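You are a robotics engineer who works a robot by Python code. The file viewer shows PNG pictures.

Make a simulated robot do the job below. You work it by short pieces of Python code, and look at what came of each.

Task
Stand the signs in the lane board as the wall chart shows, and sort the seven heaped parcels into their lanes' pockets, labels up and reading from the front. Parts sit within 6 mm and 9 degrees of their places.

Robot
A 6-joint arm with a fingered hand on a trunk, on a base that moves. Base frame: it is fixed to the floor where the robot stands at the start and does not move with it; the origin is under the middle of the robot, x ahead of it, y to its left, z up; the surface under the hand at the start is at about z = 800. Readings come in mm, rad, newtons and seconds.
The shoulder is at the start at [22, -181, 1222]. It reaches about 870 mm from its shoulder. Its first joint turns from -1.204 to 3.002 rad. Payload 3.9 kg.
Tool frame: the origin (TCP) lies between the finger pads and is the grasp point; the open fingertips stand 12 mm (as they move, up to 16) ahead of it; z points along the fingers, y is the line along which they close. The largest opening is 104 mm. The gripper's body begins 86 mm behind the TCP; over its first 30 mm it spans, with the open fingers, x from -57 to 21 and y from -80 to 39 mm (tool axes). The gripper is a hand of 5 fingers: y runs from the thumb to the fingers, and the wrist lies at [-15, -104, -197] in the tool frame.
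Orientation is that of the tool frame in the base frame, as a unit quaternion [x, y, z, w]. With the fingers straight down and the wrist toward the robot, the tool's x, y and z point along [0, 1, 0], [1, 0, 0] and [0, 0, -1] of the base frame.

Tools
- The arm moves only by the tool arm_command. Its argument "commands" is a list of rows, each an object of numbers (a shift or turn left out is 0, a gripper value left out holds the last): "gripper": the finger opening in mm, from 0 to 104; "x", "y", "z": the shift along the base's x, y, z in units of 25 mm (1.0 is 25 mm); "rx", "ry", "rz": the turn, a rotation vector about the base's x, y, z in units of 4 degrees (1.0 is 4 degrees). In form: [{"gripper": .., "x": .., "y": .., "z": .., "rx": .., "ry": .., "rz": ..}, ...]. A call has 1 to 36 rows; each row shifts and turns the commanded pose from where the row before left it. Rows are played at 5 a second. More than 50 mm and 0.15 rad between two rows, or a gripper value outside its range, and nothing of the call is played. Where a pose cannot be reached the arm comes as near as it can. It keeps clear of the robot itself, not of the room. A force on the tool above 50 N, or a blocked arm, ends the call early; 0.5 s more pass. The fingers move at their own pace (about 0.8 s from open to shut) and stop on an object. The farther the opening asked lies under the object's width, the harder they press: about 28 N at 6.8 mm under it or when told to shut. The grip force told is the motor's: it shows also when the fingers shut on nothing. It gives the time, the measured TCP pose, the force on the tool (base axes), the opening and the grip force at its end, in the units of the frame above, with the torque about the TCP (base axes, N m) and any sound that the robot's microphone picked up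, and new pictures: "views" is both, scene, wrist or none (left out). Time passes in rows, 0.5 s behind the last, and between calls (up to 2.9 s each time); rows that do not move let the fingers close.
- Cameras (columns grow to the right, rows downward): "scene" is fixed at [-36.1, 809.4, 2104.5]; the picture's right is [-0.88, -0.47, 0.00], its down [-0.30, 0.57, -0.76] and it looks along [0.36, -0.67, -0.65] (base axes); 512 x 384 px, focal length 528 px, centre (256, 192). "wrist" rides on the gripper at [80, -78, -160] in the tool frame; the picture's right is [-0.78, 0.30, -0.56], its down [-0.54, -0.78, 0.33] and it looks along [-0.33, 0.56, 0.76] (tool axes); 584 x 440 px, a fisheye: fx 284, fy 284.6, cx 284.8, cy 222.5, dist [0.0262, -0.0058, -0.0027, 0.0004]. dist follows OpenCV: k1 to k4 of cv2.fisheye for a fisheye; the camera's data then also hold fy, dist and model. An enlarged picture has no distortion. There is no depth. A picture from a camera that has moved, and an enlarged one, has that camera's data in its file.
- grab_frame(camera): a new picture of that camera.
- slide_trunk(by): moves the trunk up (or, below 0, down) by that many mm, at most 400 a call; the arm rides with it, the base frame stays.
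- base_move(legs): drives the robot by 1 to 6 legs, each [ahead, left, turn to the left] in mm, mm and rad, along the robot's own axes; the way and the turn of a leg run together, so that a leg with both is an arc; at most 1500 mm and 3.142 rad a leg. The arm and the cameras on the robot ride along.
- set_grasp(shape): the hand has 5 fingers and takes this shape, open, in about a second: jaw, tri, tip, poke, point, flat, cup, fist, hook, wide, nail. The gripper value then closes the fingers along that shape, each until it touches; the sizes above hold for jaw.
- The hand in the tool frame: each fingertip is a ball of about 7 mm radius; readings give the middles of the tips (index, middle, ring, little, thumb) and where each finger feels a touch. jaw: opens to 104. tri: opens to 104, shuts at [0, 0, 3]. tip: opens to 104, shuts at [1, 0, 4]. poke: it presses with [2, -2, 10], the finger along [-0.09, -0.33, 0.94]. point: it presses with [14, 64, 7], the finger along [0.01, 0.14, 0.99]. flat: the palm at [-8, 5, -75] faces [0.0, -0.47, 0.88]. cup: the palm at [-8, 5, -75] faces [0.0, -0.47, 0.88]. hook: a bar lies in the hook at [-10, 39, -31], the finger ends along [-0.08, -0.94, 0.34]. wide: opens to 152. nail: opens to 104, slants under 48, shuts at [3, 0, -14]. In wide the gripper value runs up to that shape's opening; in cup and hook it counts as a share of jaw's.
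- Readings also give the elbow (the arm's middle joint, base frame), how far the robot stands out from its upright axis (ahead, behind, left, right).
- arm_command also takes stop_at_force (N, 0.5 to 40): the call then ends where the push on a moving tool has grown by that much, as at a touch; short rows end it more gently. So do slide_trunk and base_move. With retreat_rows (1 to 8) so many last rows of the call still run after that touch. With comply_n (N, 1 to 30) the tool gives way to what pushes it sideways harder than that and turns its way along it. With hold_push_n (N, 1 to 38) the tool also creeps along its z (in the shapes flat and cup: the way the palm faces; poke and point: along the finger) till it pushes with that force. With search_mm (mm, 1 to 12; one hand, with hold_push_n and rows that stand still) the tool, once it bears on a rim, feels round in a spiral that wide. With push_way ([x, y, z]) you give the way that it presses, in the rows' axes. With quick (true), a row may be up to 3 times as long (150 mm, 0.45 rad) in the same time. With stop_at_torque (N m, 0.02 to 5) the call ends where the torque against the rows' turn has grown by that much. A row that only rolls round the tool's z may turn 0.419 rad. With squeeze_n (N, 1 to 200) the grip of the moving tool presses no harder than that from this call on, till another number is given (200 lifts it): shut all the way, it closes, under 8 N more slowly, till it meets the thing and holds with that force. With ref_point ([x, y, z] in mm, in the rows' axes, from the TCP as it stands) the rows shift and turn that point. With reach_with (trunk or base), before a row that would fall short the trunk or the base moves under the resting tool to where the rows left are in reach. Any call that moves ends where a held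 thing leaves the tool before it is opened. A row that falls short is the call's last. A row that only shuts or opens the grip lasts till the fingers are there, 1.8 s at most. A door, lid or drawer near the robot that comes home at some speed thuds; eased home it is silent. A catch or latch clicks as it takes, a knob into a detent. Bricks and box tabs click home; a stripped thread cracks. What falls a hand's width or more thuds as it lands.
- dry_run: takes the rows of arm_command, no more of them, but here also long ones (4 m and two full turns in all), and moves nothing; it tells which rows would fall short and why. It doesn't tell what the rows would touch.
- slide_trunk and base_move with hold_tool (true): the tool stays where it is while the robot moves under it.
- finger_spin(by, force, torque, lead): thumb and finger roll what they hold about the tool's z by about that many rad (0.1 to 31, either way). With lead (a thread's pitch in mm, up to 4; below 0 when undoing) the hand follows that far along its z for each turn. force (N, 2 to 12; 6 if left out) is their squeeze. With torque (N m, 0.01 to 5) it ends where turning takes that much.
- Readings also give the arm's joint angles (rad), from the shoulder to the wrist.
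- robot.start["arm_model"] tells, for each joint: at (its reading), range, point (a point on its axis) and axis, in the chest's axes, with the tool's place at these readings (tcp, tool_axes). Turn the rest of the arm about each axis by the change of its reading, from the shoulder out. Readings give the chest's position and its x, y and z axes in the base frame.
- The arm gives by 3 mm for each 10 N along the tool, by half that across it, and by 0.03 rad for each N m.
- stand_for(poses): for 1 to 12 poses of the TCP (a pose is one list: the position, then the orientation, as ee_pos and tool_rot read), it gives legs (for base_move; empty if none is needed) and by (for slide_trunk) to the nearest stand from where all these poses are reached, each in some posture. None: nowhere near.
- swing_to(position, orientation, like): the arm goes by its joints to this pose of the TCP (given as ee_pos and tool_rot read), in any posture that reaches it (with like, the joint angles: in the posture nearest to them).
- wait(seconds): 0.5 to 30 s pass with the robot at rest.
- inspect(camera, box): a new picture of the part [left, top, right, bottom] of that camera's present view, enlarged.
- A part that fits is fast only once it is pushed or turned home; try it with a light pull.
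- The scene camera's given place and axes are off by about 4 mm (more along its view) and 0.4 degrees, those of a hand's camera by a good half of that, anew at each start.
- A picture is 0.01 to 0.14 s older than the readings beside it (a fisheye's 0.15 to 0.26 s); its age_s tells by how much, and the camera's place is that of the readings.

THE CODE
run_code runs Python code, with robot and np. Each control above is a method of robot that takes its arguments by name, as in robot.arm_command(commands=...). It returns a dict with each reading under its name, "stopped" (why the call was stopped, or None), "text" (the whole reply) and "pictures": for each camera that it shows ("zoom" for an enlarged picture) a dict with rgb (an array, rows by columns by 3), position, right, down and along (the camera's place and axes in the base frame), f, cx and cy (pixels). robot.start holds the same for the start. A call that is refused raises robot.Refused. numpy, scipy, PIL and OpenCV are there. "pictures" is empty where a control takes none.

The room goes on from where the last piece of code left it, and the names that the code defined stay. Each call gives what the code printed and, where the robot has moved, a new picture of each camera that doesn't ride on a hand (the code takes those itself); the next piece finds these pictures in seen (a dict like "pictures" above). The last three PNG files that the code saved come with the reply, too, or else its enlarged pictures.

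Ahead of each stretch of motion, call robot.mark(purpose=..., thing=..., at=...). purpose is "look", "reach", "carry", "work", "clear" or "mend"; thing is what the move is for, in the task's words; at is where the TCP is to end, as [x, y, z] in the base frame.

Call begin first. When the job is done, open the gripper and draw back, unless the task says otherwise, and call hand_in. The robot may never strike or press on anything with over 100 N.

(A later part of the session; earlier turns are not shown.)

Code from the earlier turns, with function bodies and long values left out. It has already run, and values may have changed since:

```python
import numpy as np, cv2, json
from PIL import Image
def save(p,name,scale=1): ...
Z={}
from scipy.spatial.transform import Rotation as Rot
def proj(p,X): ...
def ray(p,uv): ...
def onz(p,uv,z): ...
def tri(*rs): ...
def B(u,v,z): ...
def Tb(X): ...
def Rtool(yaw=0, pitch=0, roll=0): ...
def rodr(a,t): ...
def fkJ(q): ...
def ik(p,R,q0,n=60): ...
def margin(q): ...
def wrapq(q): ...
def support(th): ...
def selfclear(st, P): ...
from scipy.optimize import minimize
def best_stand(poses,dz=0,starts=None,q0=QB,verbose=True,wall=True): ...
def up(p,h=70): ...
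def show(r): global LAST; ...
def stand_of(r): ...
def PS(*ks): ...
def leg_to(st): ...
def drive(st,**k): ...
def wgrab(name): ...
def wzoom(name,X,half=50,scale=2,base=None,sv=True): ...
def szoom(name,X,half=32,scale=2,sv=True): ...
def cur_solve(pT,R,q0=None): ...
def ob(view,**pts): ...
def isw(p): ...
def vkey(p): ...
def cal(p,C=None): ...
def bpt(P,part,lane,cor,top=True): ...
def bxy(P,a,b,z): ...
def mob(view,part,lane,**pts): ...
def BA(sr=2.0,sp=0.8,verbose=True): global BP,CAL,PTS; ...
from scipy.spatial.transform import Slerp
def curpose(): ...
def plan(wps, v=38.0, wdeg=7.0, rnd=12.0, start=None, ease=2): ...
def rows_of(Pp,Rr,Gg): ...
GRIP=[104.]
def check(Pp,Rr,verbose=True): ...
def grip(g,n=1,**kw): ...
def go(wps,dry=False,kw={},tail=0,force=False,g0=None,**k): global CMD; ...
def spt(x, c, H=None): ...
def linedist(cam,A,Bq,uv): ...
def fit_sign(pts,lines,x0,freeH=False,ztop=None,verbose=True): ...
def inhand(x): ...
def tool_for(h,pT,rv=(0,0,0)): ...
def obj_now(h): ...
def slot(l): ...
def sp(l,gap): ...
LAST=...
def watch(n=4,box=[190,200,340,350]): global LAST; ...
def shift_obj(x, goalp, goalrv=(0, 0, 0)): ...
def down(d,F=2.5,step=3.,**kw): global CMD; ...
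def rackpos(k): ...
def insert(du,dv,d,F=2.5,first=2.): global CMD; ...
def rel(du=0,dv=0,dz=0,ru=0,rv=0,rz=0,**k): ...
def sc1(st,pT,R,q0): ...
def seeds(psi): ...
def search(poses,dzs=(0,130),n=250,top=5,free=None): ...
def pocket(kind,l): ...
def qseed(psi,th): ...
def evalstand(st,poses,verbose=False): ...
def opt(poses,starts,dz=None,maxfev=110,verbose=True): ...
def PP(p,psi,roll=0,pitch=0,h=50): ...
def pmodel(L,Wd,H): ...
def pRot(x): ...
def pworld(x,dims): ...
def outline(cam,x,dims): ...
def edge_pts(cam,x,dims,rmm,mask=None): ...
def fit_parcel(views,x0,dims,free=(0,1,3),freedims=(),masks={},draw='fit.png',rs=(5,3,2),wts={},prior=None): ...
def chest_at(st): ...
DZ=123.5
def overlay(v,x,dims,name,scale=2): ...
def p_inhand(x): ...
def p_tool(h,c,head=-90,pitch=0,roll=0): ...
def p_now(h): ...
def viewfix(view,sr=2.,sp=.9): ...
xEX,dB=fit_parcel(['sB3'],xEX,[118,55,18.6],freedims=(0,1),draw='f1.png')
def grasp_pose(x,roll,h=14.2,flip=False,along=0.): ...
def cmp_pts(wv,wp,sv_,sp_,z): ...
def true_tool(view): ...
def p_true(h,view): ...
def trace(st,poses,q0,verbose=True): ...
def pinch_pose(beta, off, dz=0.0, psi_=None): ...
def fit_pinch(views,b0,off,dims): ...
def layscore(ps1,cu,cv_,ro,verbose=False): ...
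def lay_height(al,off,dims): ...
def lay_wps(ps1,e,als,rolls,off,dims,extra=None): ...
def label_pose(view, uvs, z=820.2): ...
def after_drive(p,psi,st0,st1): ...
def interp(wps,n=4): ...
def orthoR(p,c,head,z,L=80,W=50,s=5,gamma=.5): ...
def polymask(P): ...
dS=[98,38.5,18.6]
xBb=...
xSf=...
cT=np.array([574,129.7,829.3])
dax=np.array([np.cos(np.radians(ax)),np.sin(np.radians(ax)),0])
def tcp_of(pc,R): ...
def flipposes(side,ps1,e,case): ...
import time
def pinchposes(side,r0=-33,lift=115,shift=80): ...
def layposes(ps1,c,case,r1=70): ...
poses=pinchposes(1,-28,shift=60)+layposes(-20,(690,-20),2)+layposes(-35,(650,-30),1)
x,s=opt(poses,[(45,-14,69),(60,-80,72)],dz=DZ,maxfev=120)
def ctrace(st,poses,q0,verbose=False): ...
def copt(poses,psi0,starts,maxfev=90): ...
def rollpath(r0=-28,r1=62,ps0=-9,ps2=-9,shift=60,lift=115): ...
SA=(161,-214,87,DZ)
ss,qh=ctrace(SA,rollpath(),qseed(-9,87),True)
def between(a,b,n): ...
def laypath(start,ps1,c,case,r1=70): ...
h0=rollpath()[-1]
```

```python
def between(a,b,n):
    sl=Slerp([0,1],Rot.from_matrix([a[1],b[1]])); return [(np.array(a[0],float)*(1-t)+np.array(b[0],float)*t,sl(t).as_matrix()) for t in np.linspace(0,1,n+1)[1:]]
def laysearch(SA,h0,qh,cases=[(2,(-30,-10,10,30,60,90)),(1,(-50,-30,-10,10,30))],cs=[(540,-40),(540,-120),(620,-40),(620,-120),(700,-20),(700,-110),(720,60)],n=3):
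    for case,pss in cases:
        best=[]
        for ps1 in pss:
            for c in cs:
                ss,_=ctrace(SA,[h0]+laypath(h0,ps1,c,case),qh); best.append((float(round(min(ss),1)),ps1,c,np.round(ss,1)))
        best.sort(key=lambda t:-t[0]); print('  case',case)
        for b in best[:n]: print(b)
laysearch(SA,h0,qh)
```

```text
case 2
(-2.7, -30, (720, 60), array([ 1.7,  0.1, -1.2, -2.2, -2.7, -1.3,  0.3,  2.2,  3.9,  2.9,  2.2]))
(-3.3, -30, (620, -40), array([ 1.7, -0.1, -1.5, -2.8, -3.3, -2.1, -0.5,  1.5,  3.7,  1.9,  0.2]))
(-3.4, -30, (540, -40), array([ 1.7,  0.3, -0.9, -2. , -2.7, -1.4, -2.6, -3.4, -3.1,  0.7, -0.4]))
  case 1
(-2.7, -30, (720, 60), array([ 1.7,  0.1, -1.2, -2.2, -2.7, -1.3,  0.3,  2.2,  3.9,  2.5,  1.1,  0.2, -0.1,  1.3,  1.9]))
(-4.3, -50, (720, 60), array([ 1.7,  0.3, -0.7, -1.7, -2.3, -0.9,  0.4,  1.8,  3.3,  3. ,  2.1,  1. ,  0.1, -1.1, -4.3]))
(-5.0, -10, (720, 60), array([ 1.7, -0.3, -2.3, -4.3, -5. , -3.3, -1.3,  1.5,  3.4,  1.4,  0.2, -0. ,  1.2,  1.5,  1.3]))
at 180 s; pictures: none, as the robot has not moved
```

```python
def rollpath2(ps2,du,dv,r0=-26,r1=62,ps0=-9,lift=118):
    pc=cT+42*dax; out=[]
    for t in np.linspace(0,1,6):
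        a=np.radians(90*t); k=1-np.cos(a); R=Rtool(ps0+(ps2-ps0)*t,0,r0+(r1-r0)*t)
        out.append((tcp_of(pc+np.array([du,dv,0])*k+[0,0,lift*np.sin(a)],R),R))
    return out
def f(x):
    st=(x[0],x[1],x[2],DZ); ss,q=ctrace(st,rollpath2(*x[3:6]),qseed(-9,x[2])); ss=ss+[(427-20-support(x[2])-x[0])/8,2+q[4]*2]; f.ss=ss; f.q=q
    return -min(min(ss),1.8)-0.03*np.mean(np.minimum(ss,3))+np.hypot(x[0]-122,x[1]+330)/1500+np.hypot(x[4],x[5]+60)/400
t0=time.time()
for x0 in [(40,-105,62,30,0,-60),(60,-20,58,35,20,-40),(-20,100,45,25,0,-60)]:
    x0=np.array(x0,float); r=minimize(f,x0,method='Nelder-Mead',options=dict(initial_simplex=np.vstack([x0,x0+np.diag([35,60,10,15,40,40])]),maxfev=300,xatol=3,fatol=.02)); f(r.x)
    print(r.x.round(0),np.round(f.ss,1),f.q,time.time()-t0)
```

```text
[ 10. -46.  61.  63. -25.   6.] [ 1.9  1.8  4.   3.1  1.8  1.8 24.5  5.9] [ 0.25  0.8   0.    1.1   1.97 -1.22 -0.26] 2.6716322898864746
[ 22. -27.  61.  64. -19.  32.] [ 1.9  1.8  3.8  3.   1.8  1.8 23.1  5.9] [ 0.27  0.78  0.    1.09  1.94 -1.24 -0.26] 5.309691905975342
[-43. 101.  44.  38. -17. -45.] [ 2.   1.8  4.1  3.   1.8  1.8 30.5  6.1] [ 0.17  0.87  0.    1.11  2.07 -1.1  -0.26] 7.895805358886719
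at 180 s; pictures: none, as the robot has not moved
```

```python
SA=(15,-40,61,DZ); RP=rollpath2(60,-10,-20)
ss,qh=ctrace(SA,RP,qseed(-9,61),True)
laysearch(SA,RP[-1],qh,cases=[(2,(20,35,50,65,80)),(1,(-10,5,20,35))],cs=[(540,-10),(540,-60),(600,-10),(600,-60),(660,0),(660,-60),(700,40)])
for k,l in [('big',1),('big',2),('big',4),('sm',1)]:
    pk=pocket(k,l); pk[2]=825; print(k,l,np.round(evalstand((122,-330,53,DZ),PP(pk,0,-18,h=35)),1))
```

```text
[582. 172. 833.] s 2.1 [ 0.51  0.08  0.    0.82 -0.69 -1.49  1.14] e 0 sv 69 clr 89 elb [ 292.   33. 1075.] wr [ 490.  261. 1016.]
[581. 170. 869.] s 1.7 [ 0.22  0.17  0.    1.43 -0.44 -1.38  0.94] e 0 sv 103 clr 78 elb [ 275.  -57. 1036.] wr [ 476.  175. 1067.]
[580. 167. 902.] s 3.9 [ 0.    0.41  0.    1.76  0.03 -1.21  0.91] e 0 sv 94 clr 151 elb [ 308. -153. 1044.] wr [ 496.   89. 1094.]
[578. 162. 928.] s 3.0 [-0.19  0.76  0.    1.84  0.61 -0.81  0.9 ] e 0 sv 74 clr 250 elb [ 371. -242. 1108.] wr [ 545.   19. 1097.]
[576. 156. 944.] s 1.4 [-0.19  1.    0.    1.66  1.62 -0.6   0.24] e 0 sv 44 clr 303 elb [ 421. -257. 1168.] wr [ 611.  -22. 1074.]
[574. 150. 949.] s 1.8 [ 0.15  0.88  0.    1.13  2.09 -1.17 -0.3 ] e 0 sv 52 clr 277 elb [ 431. -188. 1145.] wr [ 679.  -31. 1028.]
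  case 2
(0.9, 50, (600, -10), array([1.8, 1.9, 1.8, 0.9, 1.6, 1.3, 1.2, 1.3, 1.6, 1. , 2.8]))
(0.8, 35, (660, 0), array([1.8, 1.8, 1.7, 0.8, 1.3, 1.1, 1. , 1.2, 1. , 1.8, 3.4]))
(0.7, 20, (700, 40), array([1.8, 1.8, 1.8, 1.2, 1.5, 1.6, 1.5, 0.7, 0.7, 2.9, 3.6]))
  case 1
(-3.3, 35, (600, -60), array([ 1.8,  1.9, -0.3, -3.3, -1.9, -1.8, -1.3, -0.5,  0.6,  0.7,  1.4,  1.5,  1.5, -1.1, -2.9]))
(-3.5, 35, (600, -10), array([ 1.8,  2. ,  0.9, -2.1, -0.9, -0.8, -0.1,  1.3,  0. ,  1.3,  1.7,  1.8,  1.2, -1.2, -3.5]))
(-4.4, 35, (540, -10), array([ 1.8,  2.1, -0.6, -4.4, -2.8, -3.3, -3.3, -2.6, -1.9, -0. ,  1.4,  1.9,  2.1, -0.4, -0.1]))
big 1 [3.5 4. ]
big 2 [3.7 3.1]
big 4 [ 0.6 -1.2]
sm 1 [3.9 4.3]
at 180 s; pictures: none, as the robot has not moved
```

```python
st0=np.array(stand_of(LAST))
Rp0=Rtool(-9,0,-26); pinch=tcp_of(cT+42*dax,Rp0); hov=up(pinch,55)
ph,psh=after_drive(hov,-9,np.array(SA),st0); print(ph,psh)
robot.mark(purpose='clear',thing='WAITING small parcel',at=list(map(float,B(*ph))))
r=grip(48,2)
p,R=curpose()
r=go([(up(p,28),R,None,25),(ph,Rtool(psh,0,-26))])
szoom('s1',B(707,-731,820),32)
```

```text
[ 697.7  -693.66  887.66] -59.70467665962221
t 181.7 stop: None | T [ 709.6 -733.8  824.9] ZYX [ -1.5   0.1 -20. ] F [-0.2  0.7  0.1] M [-0.01 -0.04 -0.04] w 48.2 gf 0.1 q [ 0.11  0.29  0.    1.4  -0.18 -0.94  0.21]
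    mean force : [0.01, -0.03, -0.06]
    joints allow a turn about the tool's z of : [1.92, -1.745]
[[9.6, 30.9, 3.6], [-8.6, 31.7, 4.9], [-24.9, -5.4, -56.7], [-37.1, -6.7, -63.5], [0.5, -32.5, 3.2]]
rows 11 margin 0.37 sv 86 err 0.1 elbow z 1052 q [ 0.49  0.08  0.    1.04 -0.7  -1.64  1.01]
t 184.2 stop: None | T [ 698.6 -694.5  886.6] ZYX [-60.1  -0.  -26.2] F [-0.1  0.6 -0.2] M [ 0.01  0.04 -0.01] w 48.5 gf 0.0 q [ 0.49  0.08  0.    1.04 -0.7  -1.65  1.02]
    joints allow a turn about the tool's z of : [0.698, -2.443]
at 184 s; pictures: scene, s1.png
```

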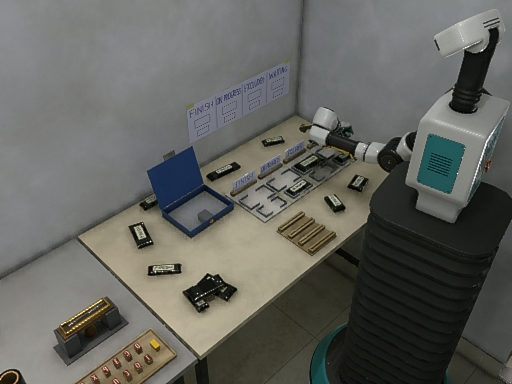

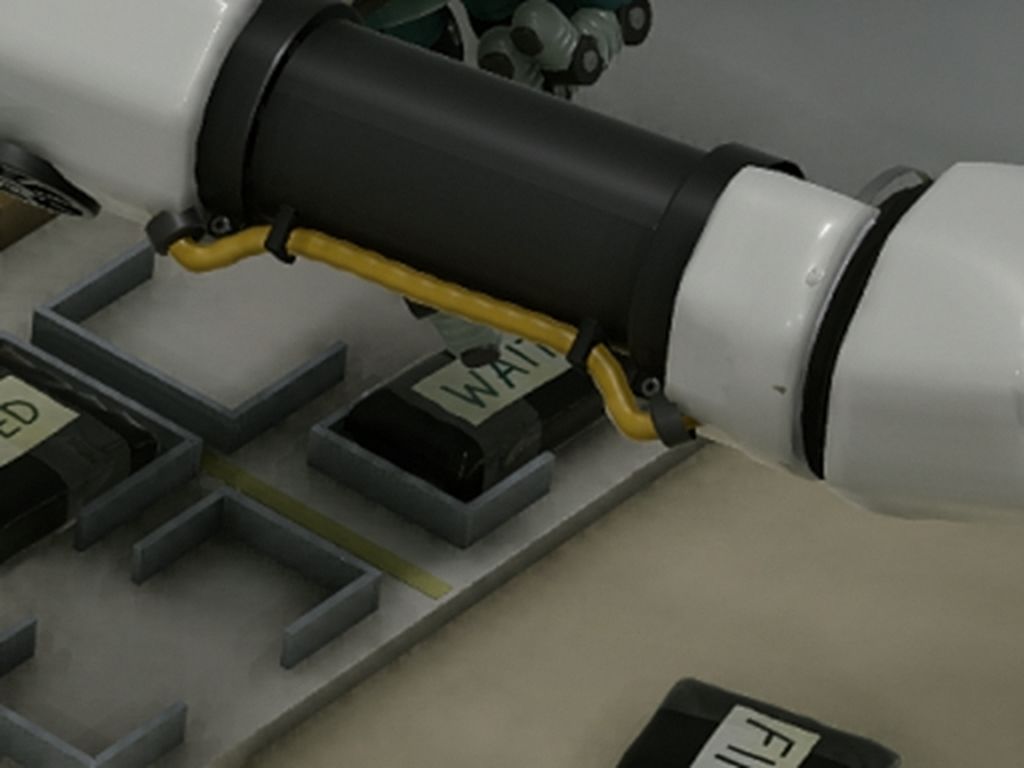

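```python
robot.mark(purpose='reach',thing='label-down big parcel',at=list(map(float,B(*pinch))))
r=drive(SA[:3]); CMD=None
if not r['stopped']:
    r=show(robot.set_grasp(shape='tip')); GRIP[0]=104.; print(r['fingertips'])
p=wgrab('w0'); save(p,'w0.png',1); wzoom('w1',B(574,130,825),100,base=p)
szoom('s1',B(575,140,840),40)
```

```text
t 187.4 stop: None | T [581.4 171.9 888.6] ZYX [ -9.4  -0.1 -26.3] F [-0.7  0.4 -0.1] M [-0.04 -0.03  0.01] w 48.5 gf 0.0 q [ 0.49  0.08  0.    1.04 -0.7  -1.65  1.02]
stand [ 17.1 -43.2  60.7 122.9] want (15, -40, 61)
t 188.3 stop: None | T [581.5 170.8 888.2] ZYX [ -9.4  -0.1 -26.3] F [-0.  -0.2 -0.5] M [-0.03  0.02 -0.02] w 94.1 gf 0.0 q [ 0.49  0.08  0.    1.04 -0.7  -1.65  1.02]
[[0.4, 55.2, 3.3], [-8.4, -3.5, -44.8], [-25.0, -6.8, -55.5], [-35.8, -8.4, -62.2], [1.9, -59.0, 1.9]]
at 190 s; pictures: scene, w0.png, w1.png, s1.png
```

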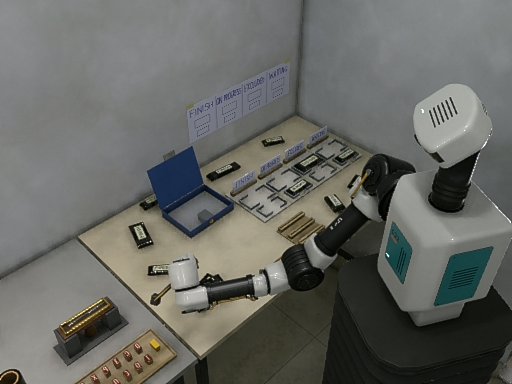

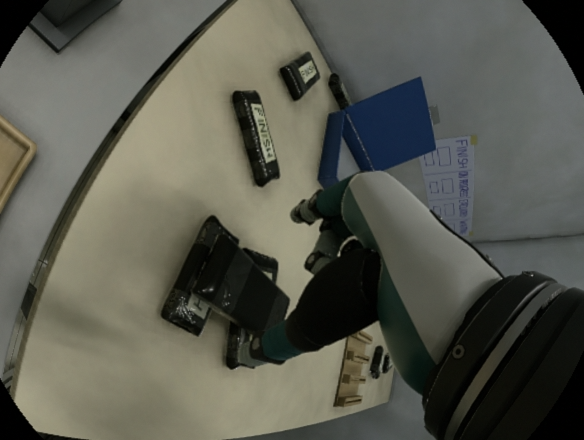

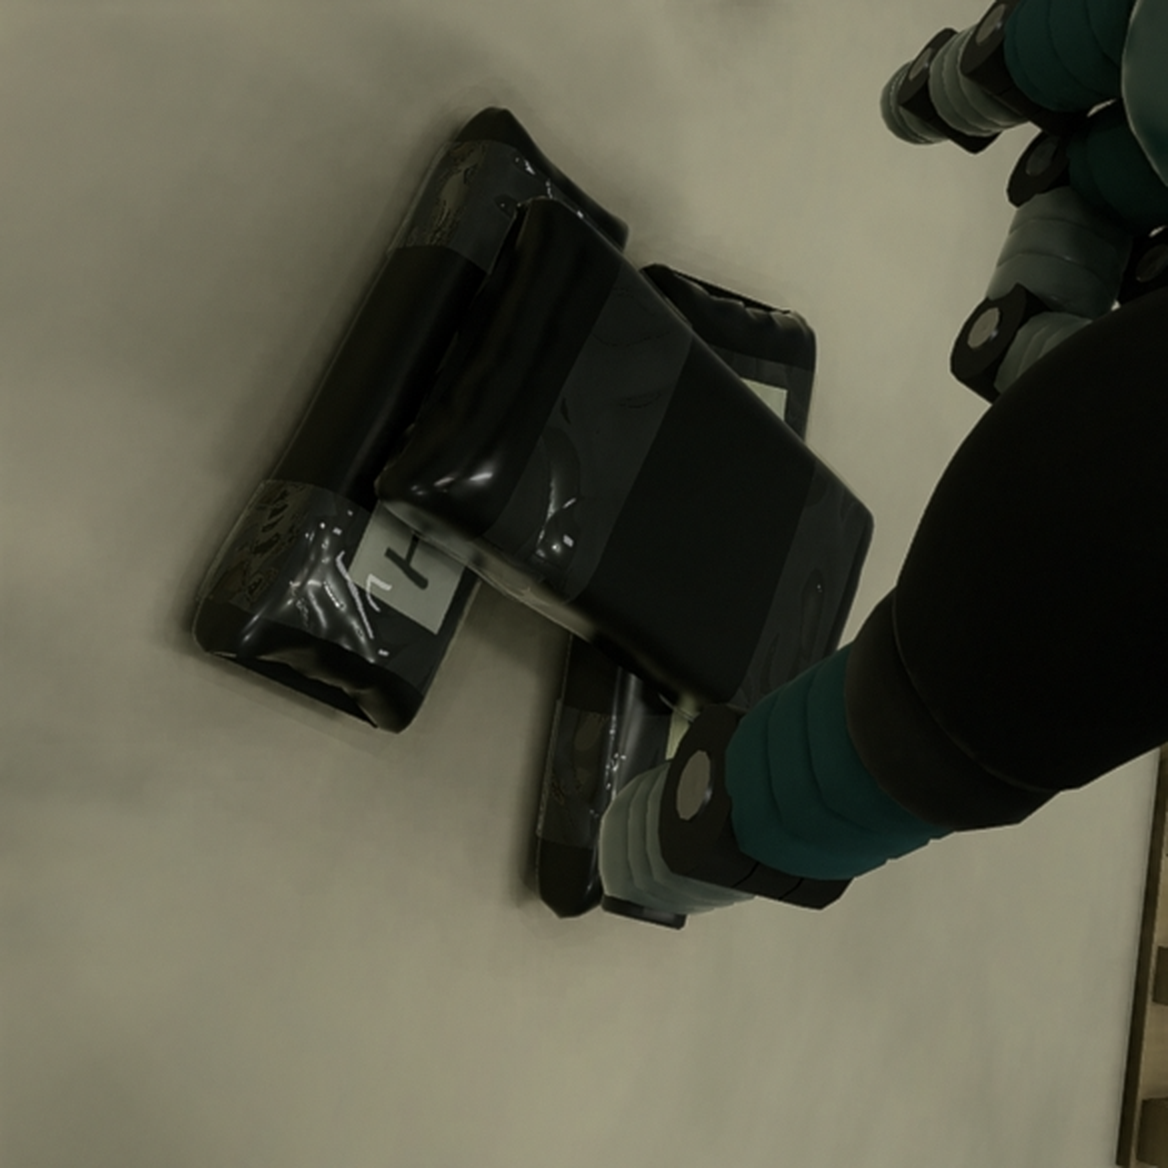

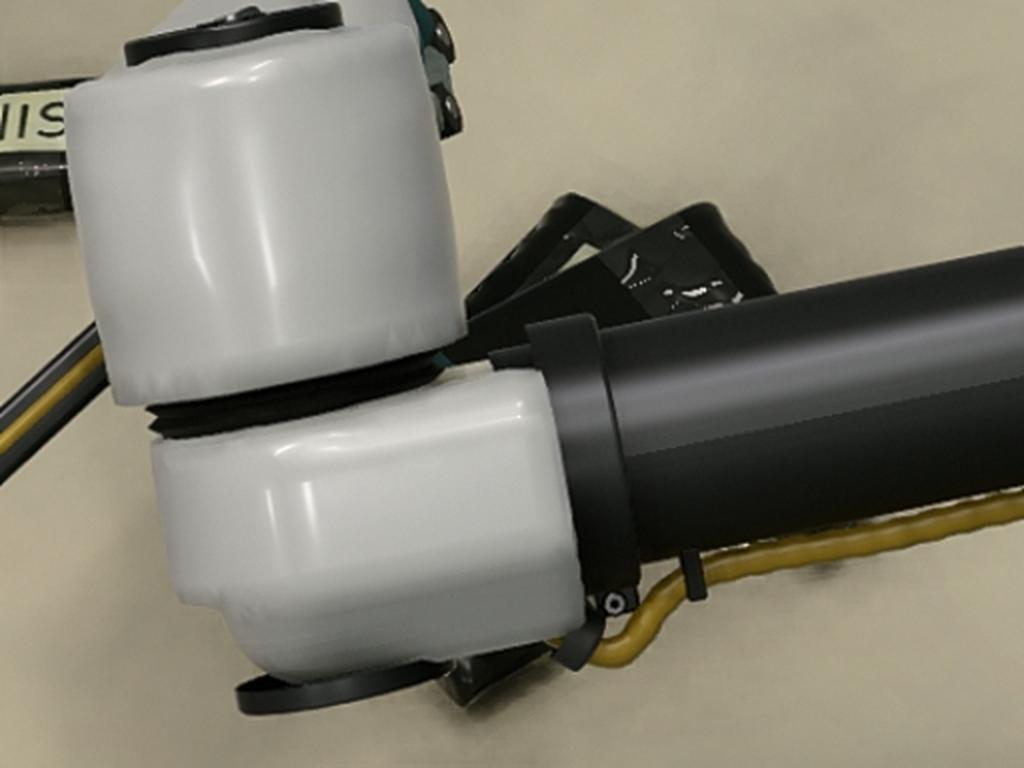

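```python
pairs=[((410,582),(349,573),820.2),((496,536),(437,635),820.2),((552,171),(785,387),820.2),((337,538),(377,490),829),((222,378),(520,205),829),((286,328),(621,257),836),((382,278),(693,335),836)]
for a,b,z in pairs:
    X,e=tri(ray(cal(Z['hA']),np.array(a)/2),ray(cal(Z['w1']),np.array(b)/2))
    print(Tb(X).round(1),np.round(e,1),'| scene',Tb(onz(cal(Z['hA']),np.array(a)/2,z)).round(1),'wrist',Tb(onz(cal(Z['w1']),np.array(b)/2,z)).round(1))
im=np.ascontiguousarray((255*(np.asarray(Z['w1']['rgb'])/255.)**.5).astype(np.uint8)); im=cv2.resize(im,None,fx=2,fy=2,interpolation=cv2.INTER_CUBIC)
for x,d,c in [(np.r_[cT,-99,0,0],dB,(255,0,0)),(xBb,dB,(0,255,0)),(xSf,dS,(0,0,255))]:
    V,_=outline(cal(Z['w1']),x,d); cv2.polylines(im,[(V*32).astype(np.int32)],True,c,1,cv2.LINE_AA,4)
for s_ in (-27.5,27.5):
    n=np.array([dax[1],-dax[0],0]); uv=proj(cal(Z['w1']),B(*(cT+42*dax+s_*n)))*2; cv2.circle(im,(int(uv[0]),int(uv[1])),5,(255,255,0),-1)
Image.fromarray(im).save('fit2.png')
```

```text
[546.1 184.7 817.7] [0.3 0.3] | scene [544.8 185.5 820.2] wrist [545.7 187.1 820.2]
[541.8 164.6 818.7] [0.6 0.6] | scene [541.3 164.8 820.2] wrist [541.4 166.7 820.2]
[611.9  88.6 816.5] [0.2 0.2] | scene [609.6  90.5 820.2] wrist [610.   93.8 820.2]
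[556.8 194.7 830.6] [1. 1.] | scene [558.8 193.1 829. ] wrist [556.5 194.6 829. ]
[609.5 183.2 825.6] [1.9 1.9] | scene [609.2 183.5 829. ] wrist [606.  187.8 829. ]
[606.1 167.7 834.7] [0.1 0.1] | scene [605.3 168.3 836. ] wrist [605.3 169.2 836. ]
[601.5 144.6 835.3] [0.4 0.4] | scene [601.5 144.7 836. ] wrist [600.8 145.8 836. ]
at 190 s; pictures: fit2.png
```

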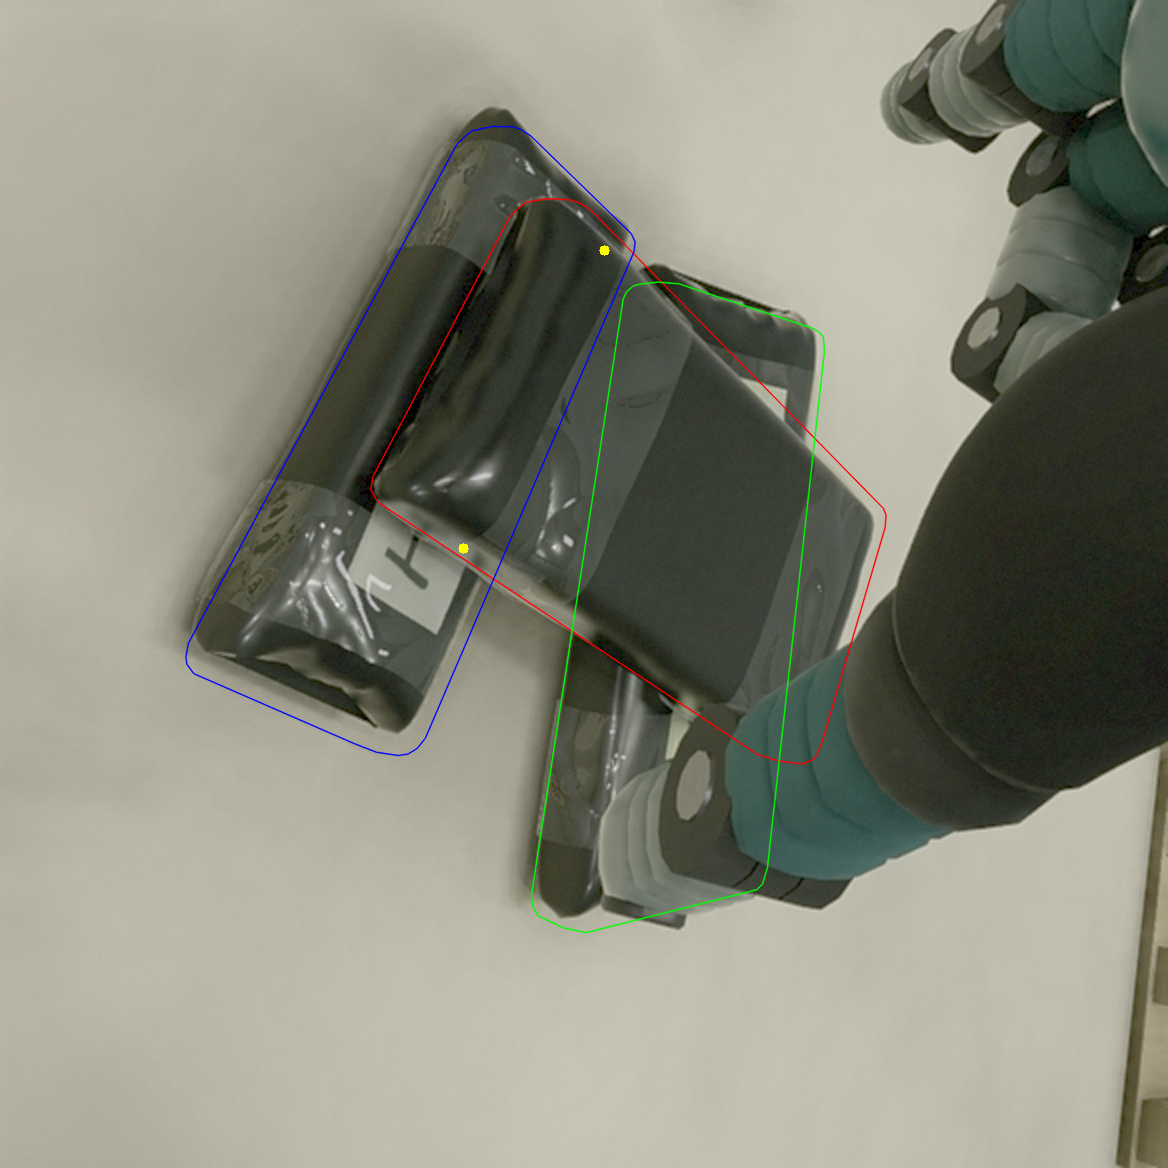

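```python
pinch=tcp_of(cT+42.5*dax+[0,0,-0.6],Rp0); print(pinch)
r=go([(up(pinch,14),Rp0,None,35),(pinch,Rp0,None,12)],g0=72,kw=dict(stop_at_force=2.5))
print(r['fingertips'])
p=wgrab('w0'); wzoom('w1',B(578,160,829),100,base=p)
szoom('s1',B(575,150,840),40)
```

```text
[581.81 172.59 832.06]
rows 4 margin 0.37 sv 68 err 0.2 elbow z 9999 q [ 0.52  0.07  0.    0.81 -0.7  -1.48  1.15]
t 194.4 stop: None | T [582.  170.4 831.6] ZYX [ -9.   -0.  -26.3] F [-0.8 -0.5 -0.4] M [-0.01  0.01 -0.03] w 68.4 gf 0.1 q [ 0.52  0.07  0.    0.82 -0.71 -1.49  1.14]
    joints allow a turn about the tool's z of : [0.349, -2.094]
[[-0.6, 43.4, 3.5], [-8.9, -4.1, -46.9], [-25.0, -6.8, -55.5], [-35.8, -8.4, -62.2], [1.0, -43.8, 2.6]]
at 194 s; pictures: scene, w1.png, s1.png
```

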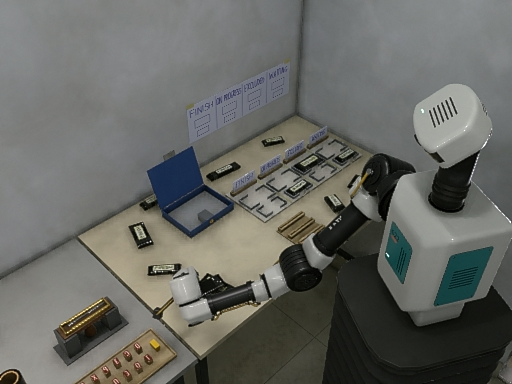

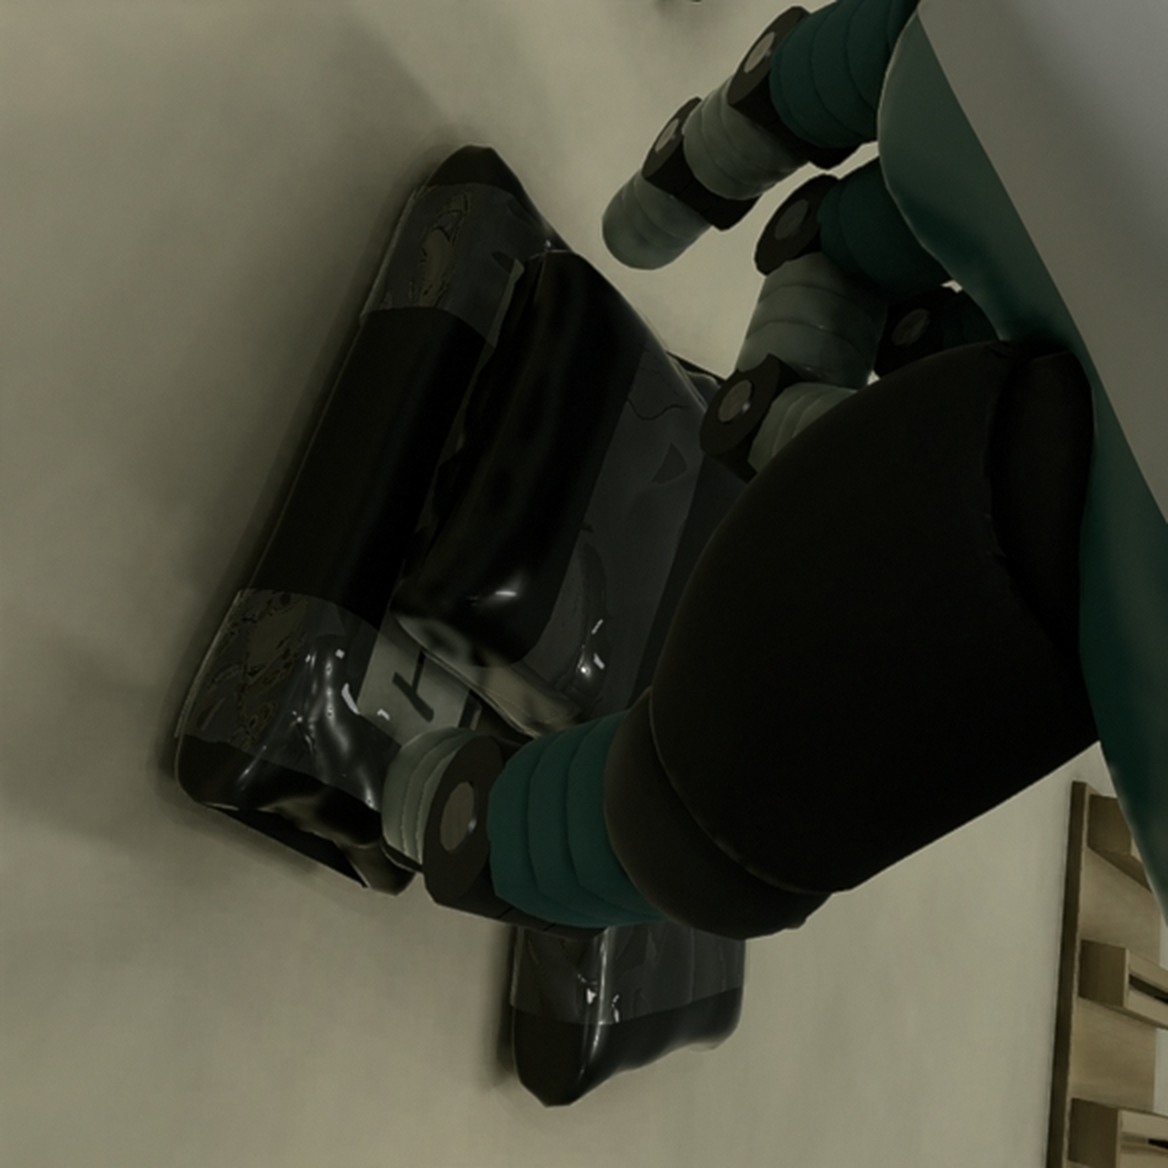

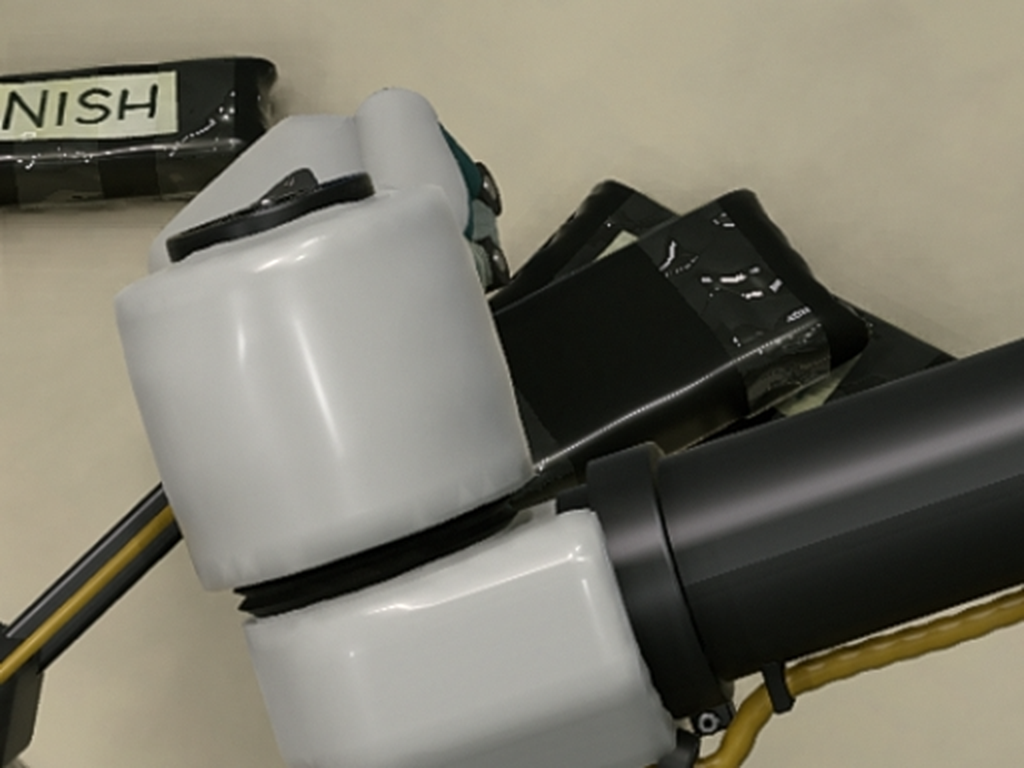

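```python
for a,b,z in [((410,582),(357,703),820.2),((337,538),(390,612),829),((286,328),(648,330),836),((222,378),(528,262),829)]:
    X,e=tri(ray(cal(Z['hA']),np.array(a)/2),ray(cal(Z['w1']),np.array(b)/2))
    print(Tb(X).round(1),np.round(e,1),'| scene',Tb(onz(cal(Z['hA']),np.array(a)/2,z)).round(1),'wrist',Tb(onz(cal(Z['w1']),np.array(b)/2,z)).round(1))
p,R=curpose()
for t in (0,4): print(p+Tb(R@np.array(LAST['fingertips'][t])))
```

```text
[547.2 183.8 815.4] [0.7 0.7] | scene [544.8 185.5 820.2] wrist [545.9 190.3 820.2]
[557.6 193.6 826.5] [2.5 2.5] | scene [558.8 193.1 829. ] wrist [554.9 199.4 829. ]
[605.7 167.7 834.4] [0.6 0.6] | scene [605.3 168.3 836. ] wrist [603.8 170.6 836. ]
[611.9 180.5 821.1] [2.2 2.2] | scene [609.2 183.5 829. ] wrist [603.7 191.9 829. ]
[624.5  161.56 828.76]
[538.67 177.05 828.8 ]
at 194 s; pictures: none, as the robot has not moved
```

```python
r=show(robot.arm_command(commands=[rel(dz=-1,dv=1,gripper=35.),{}],squeeze_n=7)); GRIP[0]=35.; print(r['fingertips'])
CMD=(CMD[0]+np.array([0,1,-1.]),CMD[1])
p=wgrab('w0'); wzoom('w1',B(578,160,829),100,base=p)
```

```text
t 195.2 stop: None | T [581.5 173.  831.8] ZYX [ -9.   -0.2 -26.2] F [ 0.3 -0.   2.4] M [-0.03 -0.04  0.  ] w 50.5 gf 6.9 q [ 0.52  0.07  0.    0.81 -0.71 -1.49  1.15]
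    touch : [[0.7, 29.0, 7.3], None, None, None, [-0.6, -28.2, 3.1]]
    joints allow a turn about the tool's z of : [0.349, -2.094]
[[-0.4, 30.7, 3.6], [-8.8, -3.7, -49.3], [-24.6, -7.3, -55.4], [-35.4, -8.3, -62.5], [0.2, -34.1, 3.5]]
at 195 s; pictures: scene, w1.png
```

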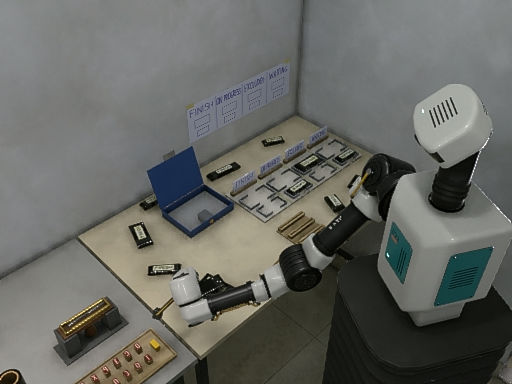

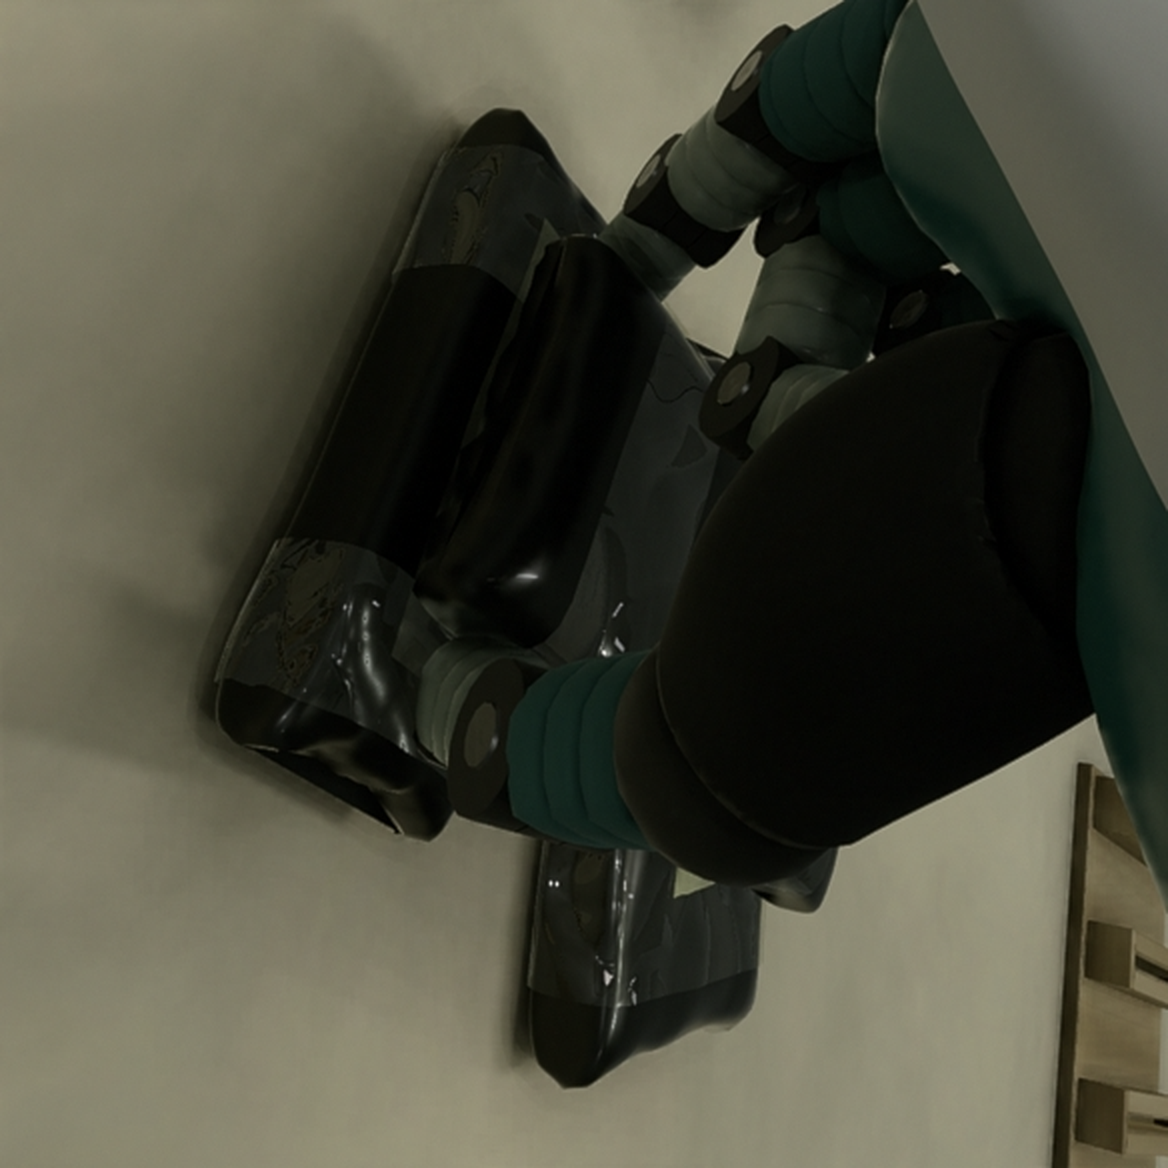

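```python
RP=rollpath2(58,-10,-20,lift=120)
robot.mark(purpose='carry',thing='label-down big parcel',at=list(map(float,B(*RP[-1][0]))))
wps=[(up(CMD[0],6),CMD[1],None,12)]+[(up(p,4*(1-i/5)),R,None,26) for i,(p,R) in enumerate(RP)][1:]
r=go(wps,wdeg=8,rnd=8,tail=1)
print(r['fingertips'])
p=wgrab('w0'); wzoom('w1',B(574,148,900),110,base=p)
szoom('s1',B(574,148,900),48)
```

```text
rows 22 margin 0.47 sv 43 err 0.2 elbow z 1099 q [ 0.11  0.9   0.    1.18  2.1  -1.1  -0.26]
t 200.0 stop: None | T [575.  149.8 951.4] ZYX [58.1 -0.  62. ] F [-0.   1.1 -0.3] M [-0.03 -0.01  0.  ] w 48.0 gf 6.9 q [ 0.1   0.91  0.    1.22  2.11 -1.08 -0.25]
    touch : [[-0.1, 26.0, 3.9], None, None, None, [-0.9, -28.1, 3.7]]
    joints allow a turn about the tool's z of : [1.745, -0.524]
[[-0.4, 30.4, 5.1], [-9.1, -2.7, -58.1], [-25.1, -5.3, -64.6], [-37.5, -5.3, -70.9], [-1.8, -33.6, 2.8]]
at 200 s; pictures: scene, w1.png, s1.png
```

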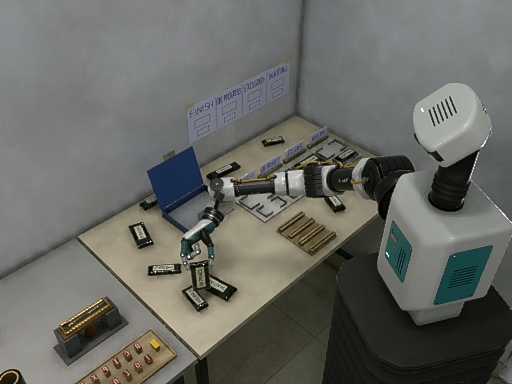

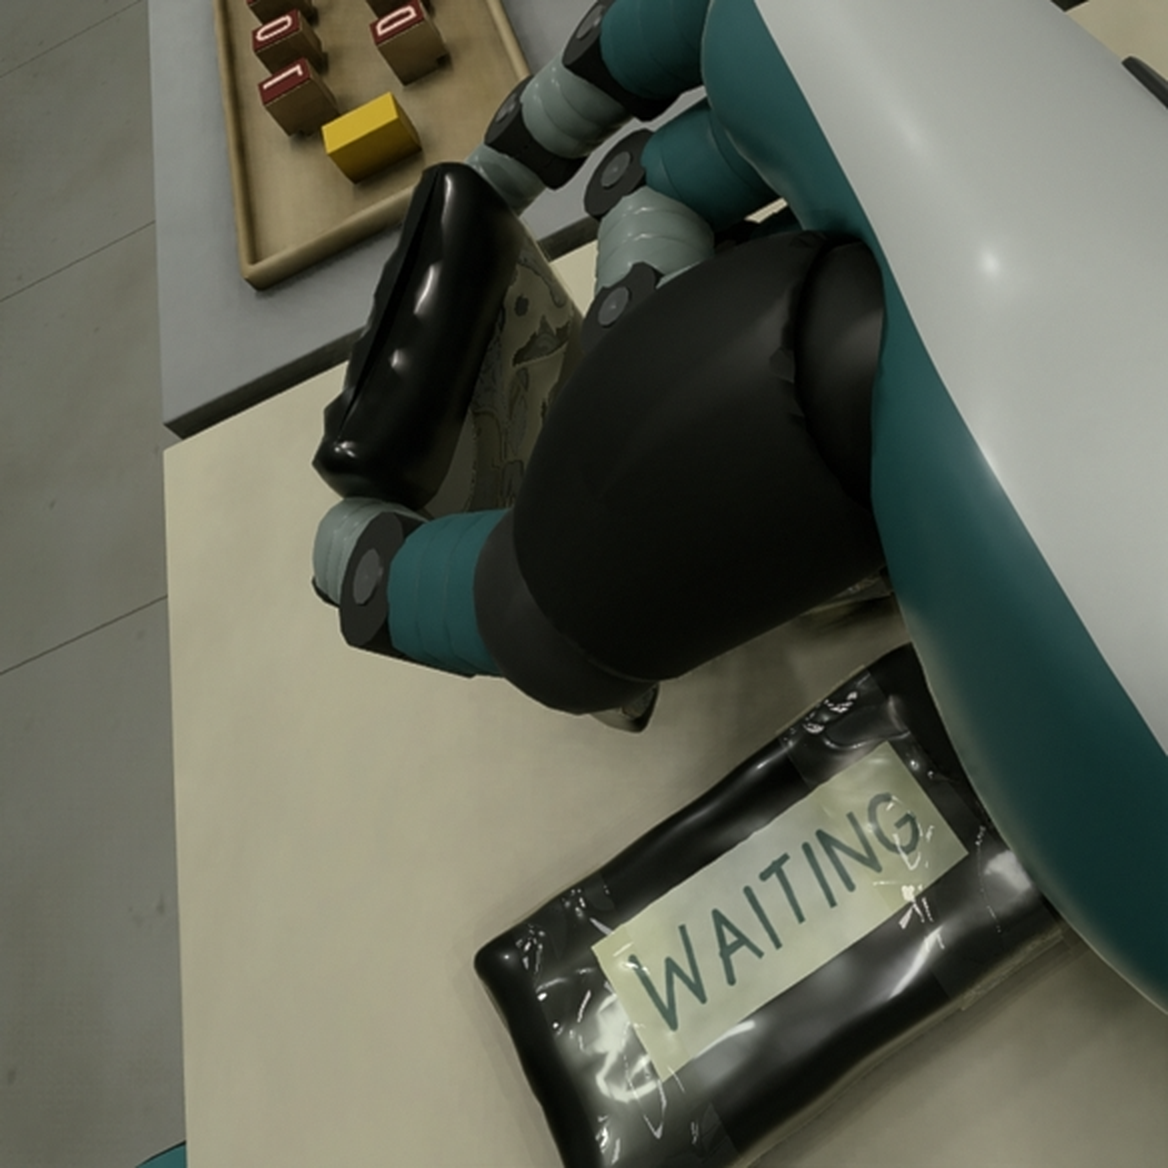

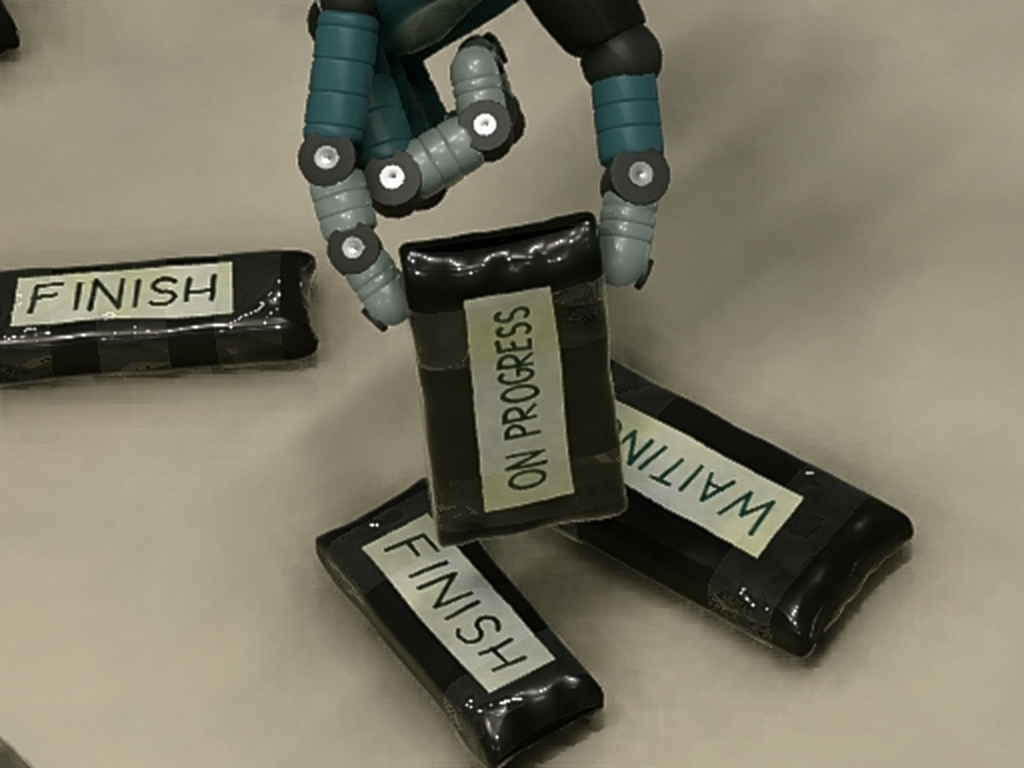

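```python
y,xh=fit_pinch(['s1'],88,43,dB)
st=stand_of(LAST); print(st)
h0=curpose(); qh=np.array(LAST['joint angles'])
laysearch((*st[:3],DZ),h0,qh,cases=[(2,(15,25,35,45,55))],cs=[(u,v) for u in (590,620,650,680,710) for v in (-40,-15,10,35)],n=12)
```

```text
beta,off,dz,du,dv [86.7 48.5  0.3  0.  -1.9] {'s1': 107}
lowest 842.7
(np.float64(17.09000579841215), np.float64(-43.164588516632925), np.float64(60.71560931189023), 123.70000000000005)
  case 2
(1.3, 45, (620, 10), array([1.9, 1.9, 1.9, 1.4, 1.6, 1.4, 1.3, 1.4, 1.3, 1.8, 3.3]))
(1.3, 45, (620, 35), array([1.9, 1.9, 1.9, 1.9, 1.7, 1.5, 1.4, 1.5, 1.3, 2.2, 3.4]))
(1.3, 55, (590, 35), array([1.9, 1.9, 1.9, 1.9, 1.7, 1.5, 1.3, 1.5, 1.6, 2. , 3.3]))
(1.2, 55, (590, 10), array([1.9, 1.9, 1.9, 1.8, 1.7, 1.4, 1.2, 1.4, 1.6, 1.5, 3. ]))
(1.0, 45, (590, 35), array([1.9, 2. , 2.1, 1.2, 2. , 1.9, 1.8, 1.9, 1. , 2.4, 3.5]))
(0.9, 35, (650, 35), array([1.9, 1.9, 1.9, 1.5, 1.7, 1.5, 1.5, 1.5, 0.9, 2.5, 3.6]))
(0.9, 55, (590, -15), array([1.9, 1.9, 1.8, 1.4, 1.6, 1.3, 1.1, 1.3, 1.7, 0.9, 2.6]))
(0.8, 25, (710, 35), array([1.9, 1.8, 1.6, 1.4, 0.9, 0.9, 0.9, 1. , 0.8, 2.6, 3.6]))
(0.7, 25, (680, 35), array([1.9, 1.9, 1.9, 1.1, 1.7, 1.6, 1.6, 1. , 0.7, 2.8, 3.8]))
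(0.7, 25, (710, 10), array([1.9, 1.8, 1.6, 1.3, 0.8, 0.8, 0.7, 0.9, 0.8, 2.3, 3.6]))
(0.7, 35, (650, 10), array([1.9, 1.9, 1.8, 0.7, 1.6, 1.4, 1.4, 1.5, 0.8, 2.1, 3.5]))
(0.7, 45, (620, -15), array([1.9, 1.9, 1.8, 0.7, 1.5, 1.3, 1.1, 1.3, 1.4, 1.2, 3. ]))
at 200 s; pictures: f1.png
```

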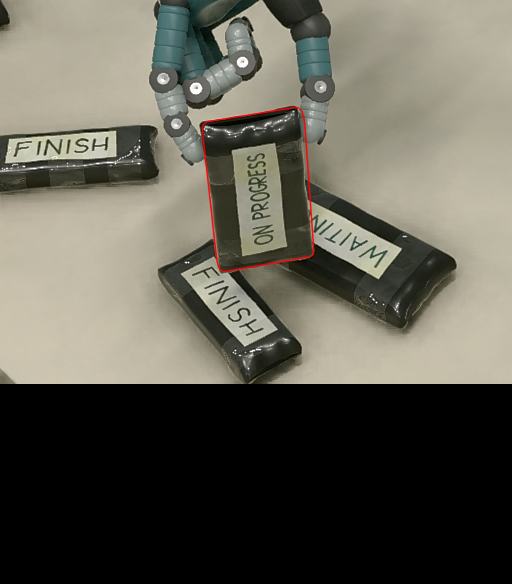

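```python
p,R=curpose(); szoom('s2',B(575,149,935),22,sv=False); cam=cal(Z['s2'])
im=np.ascontiguousarray((255*(np.asarray(cam['rgb'])/255.)**.6).astype(np.uint8)); im=cv2.resize(im,None,fx=2,fy=2,interpolation=cv2.INTER_CUBIC)
for t in (0,1,4):
    X=B(*p)+R@np.array(LAST['fingertips'][t]); uv=proj(cam,X)*2; rr=7*2*cam['f']/np.linalg.norm(X-cam['position']); cv2.circle(im,(int(uv[0]),int(uv[1])),int(rr),(255,255,0),1); print(uv,rr)
V,_=outline(cam,xh,dB); cv2.polylines(im,[(V*32).astype(np.int32)],True,(255,0,0),1,cv2.LINE_AA,4)
Image.fromarray(im).save('f1.png'); print(CMD[0],p)
```

```text
[265.86 377.07] 55.27243516977029
[ 452.98 -128.44] 54.36177783358618
[772.26 278.44] 55.10248631304986
[573.92 150.27 950.5 ] [575.01 149.81 951.4 ]
at 200 s; pictures: f1.png
```

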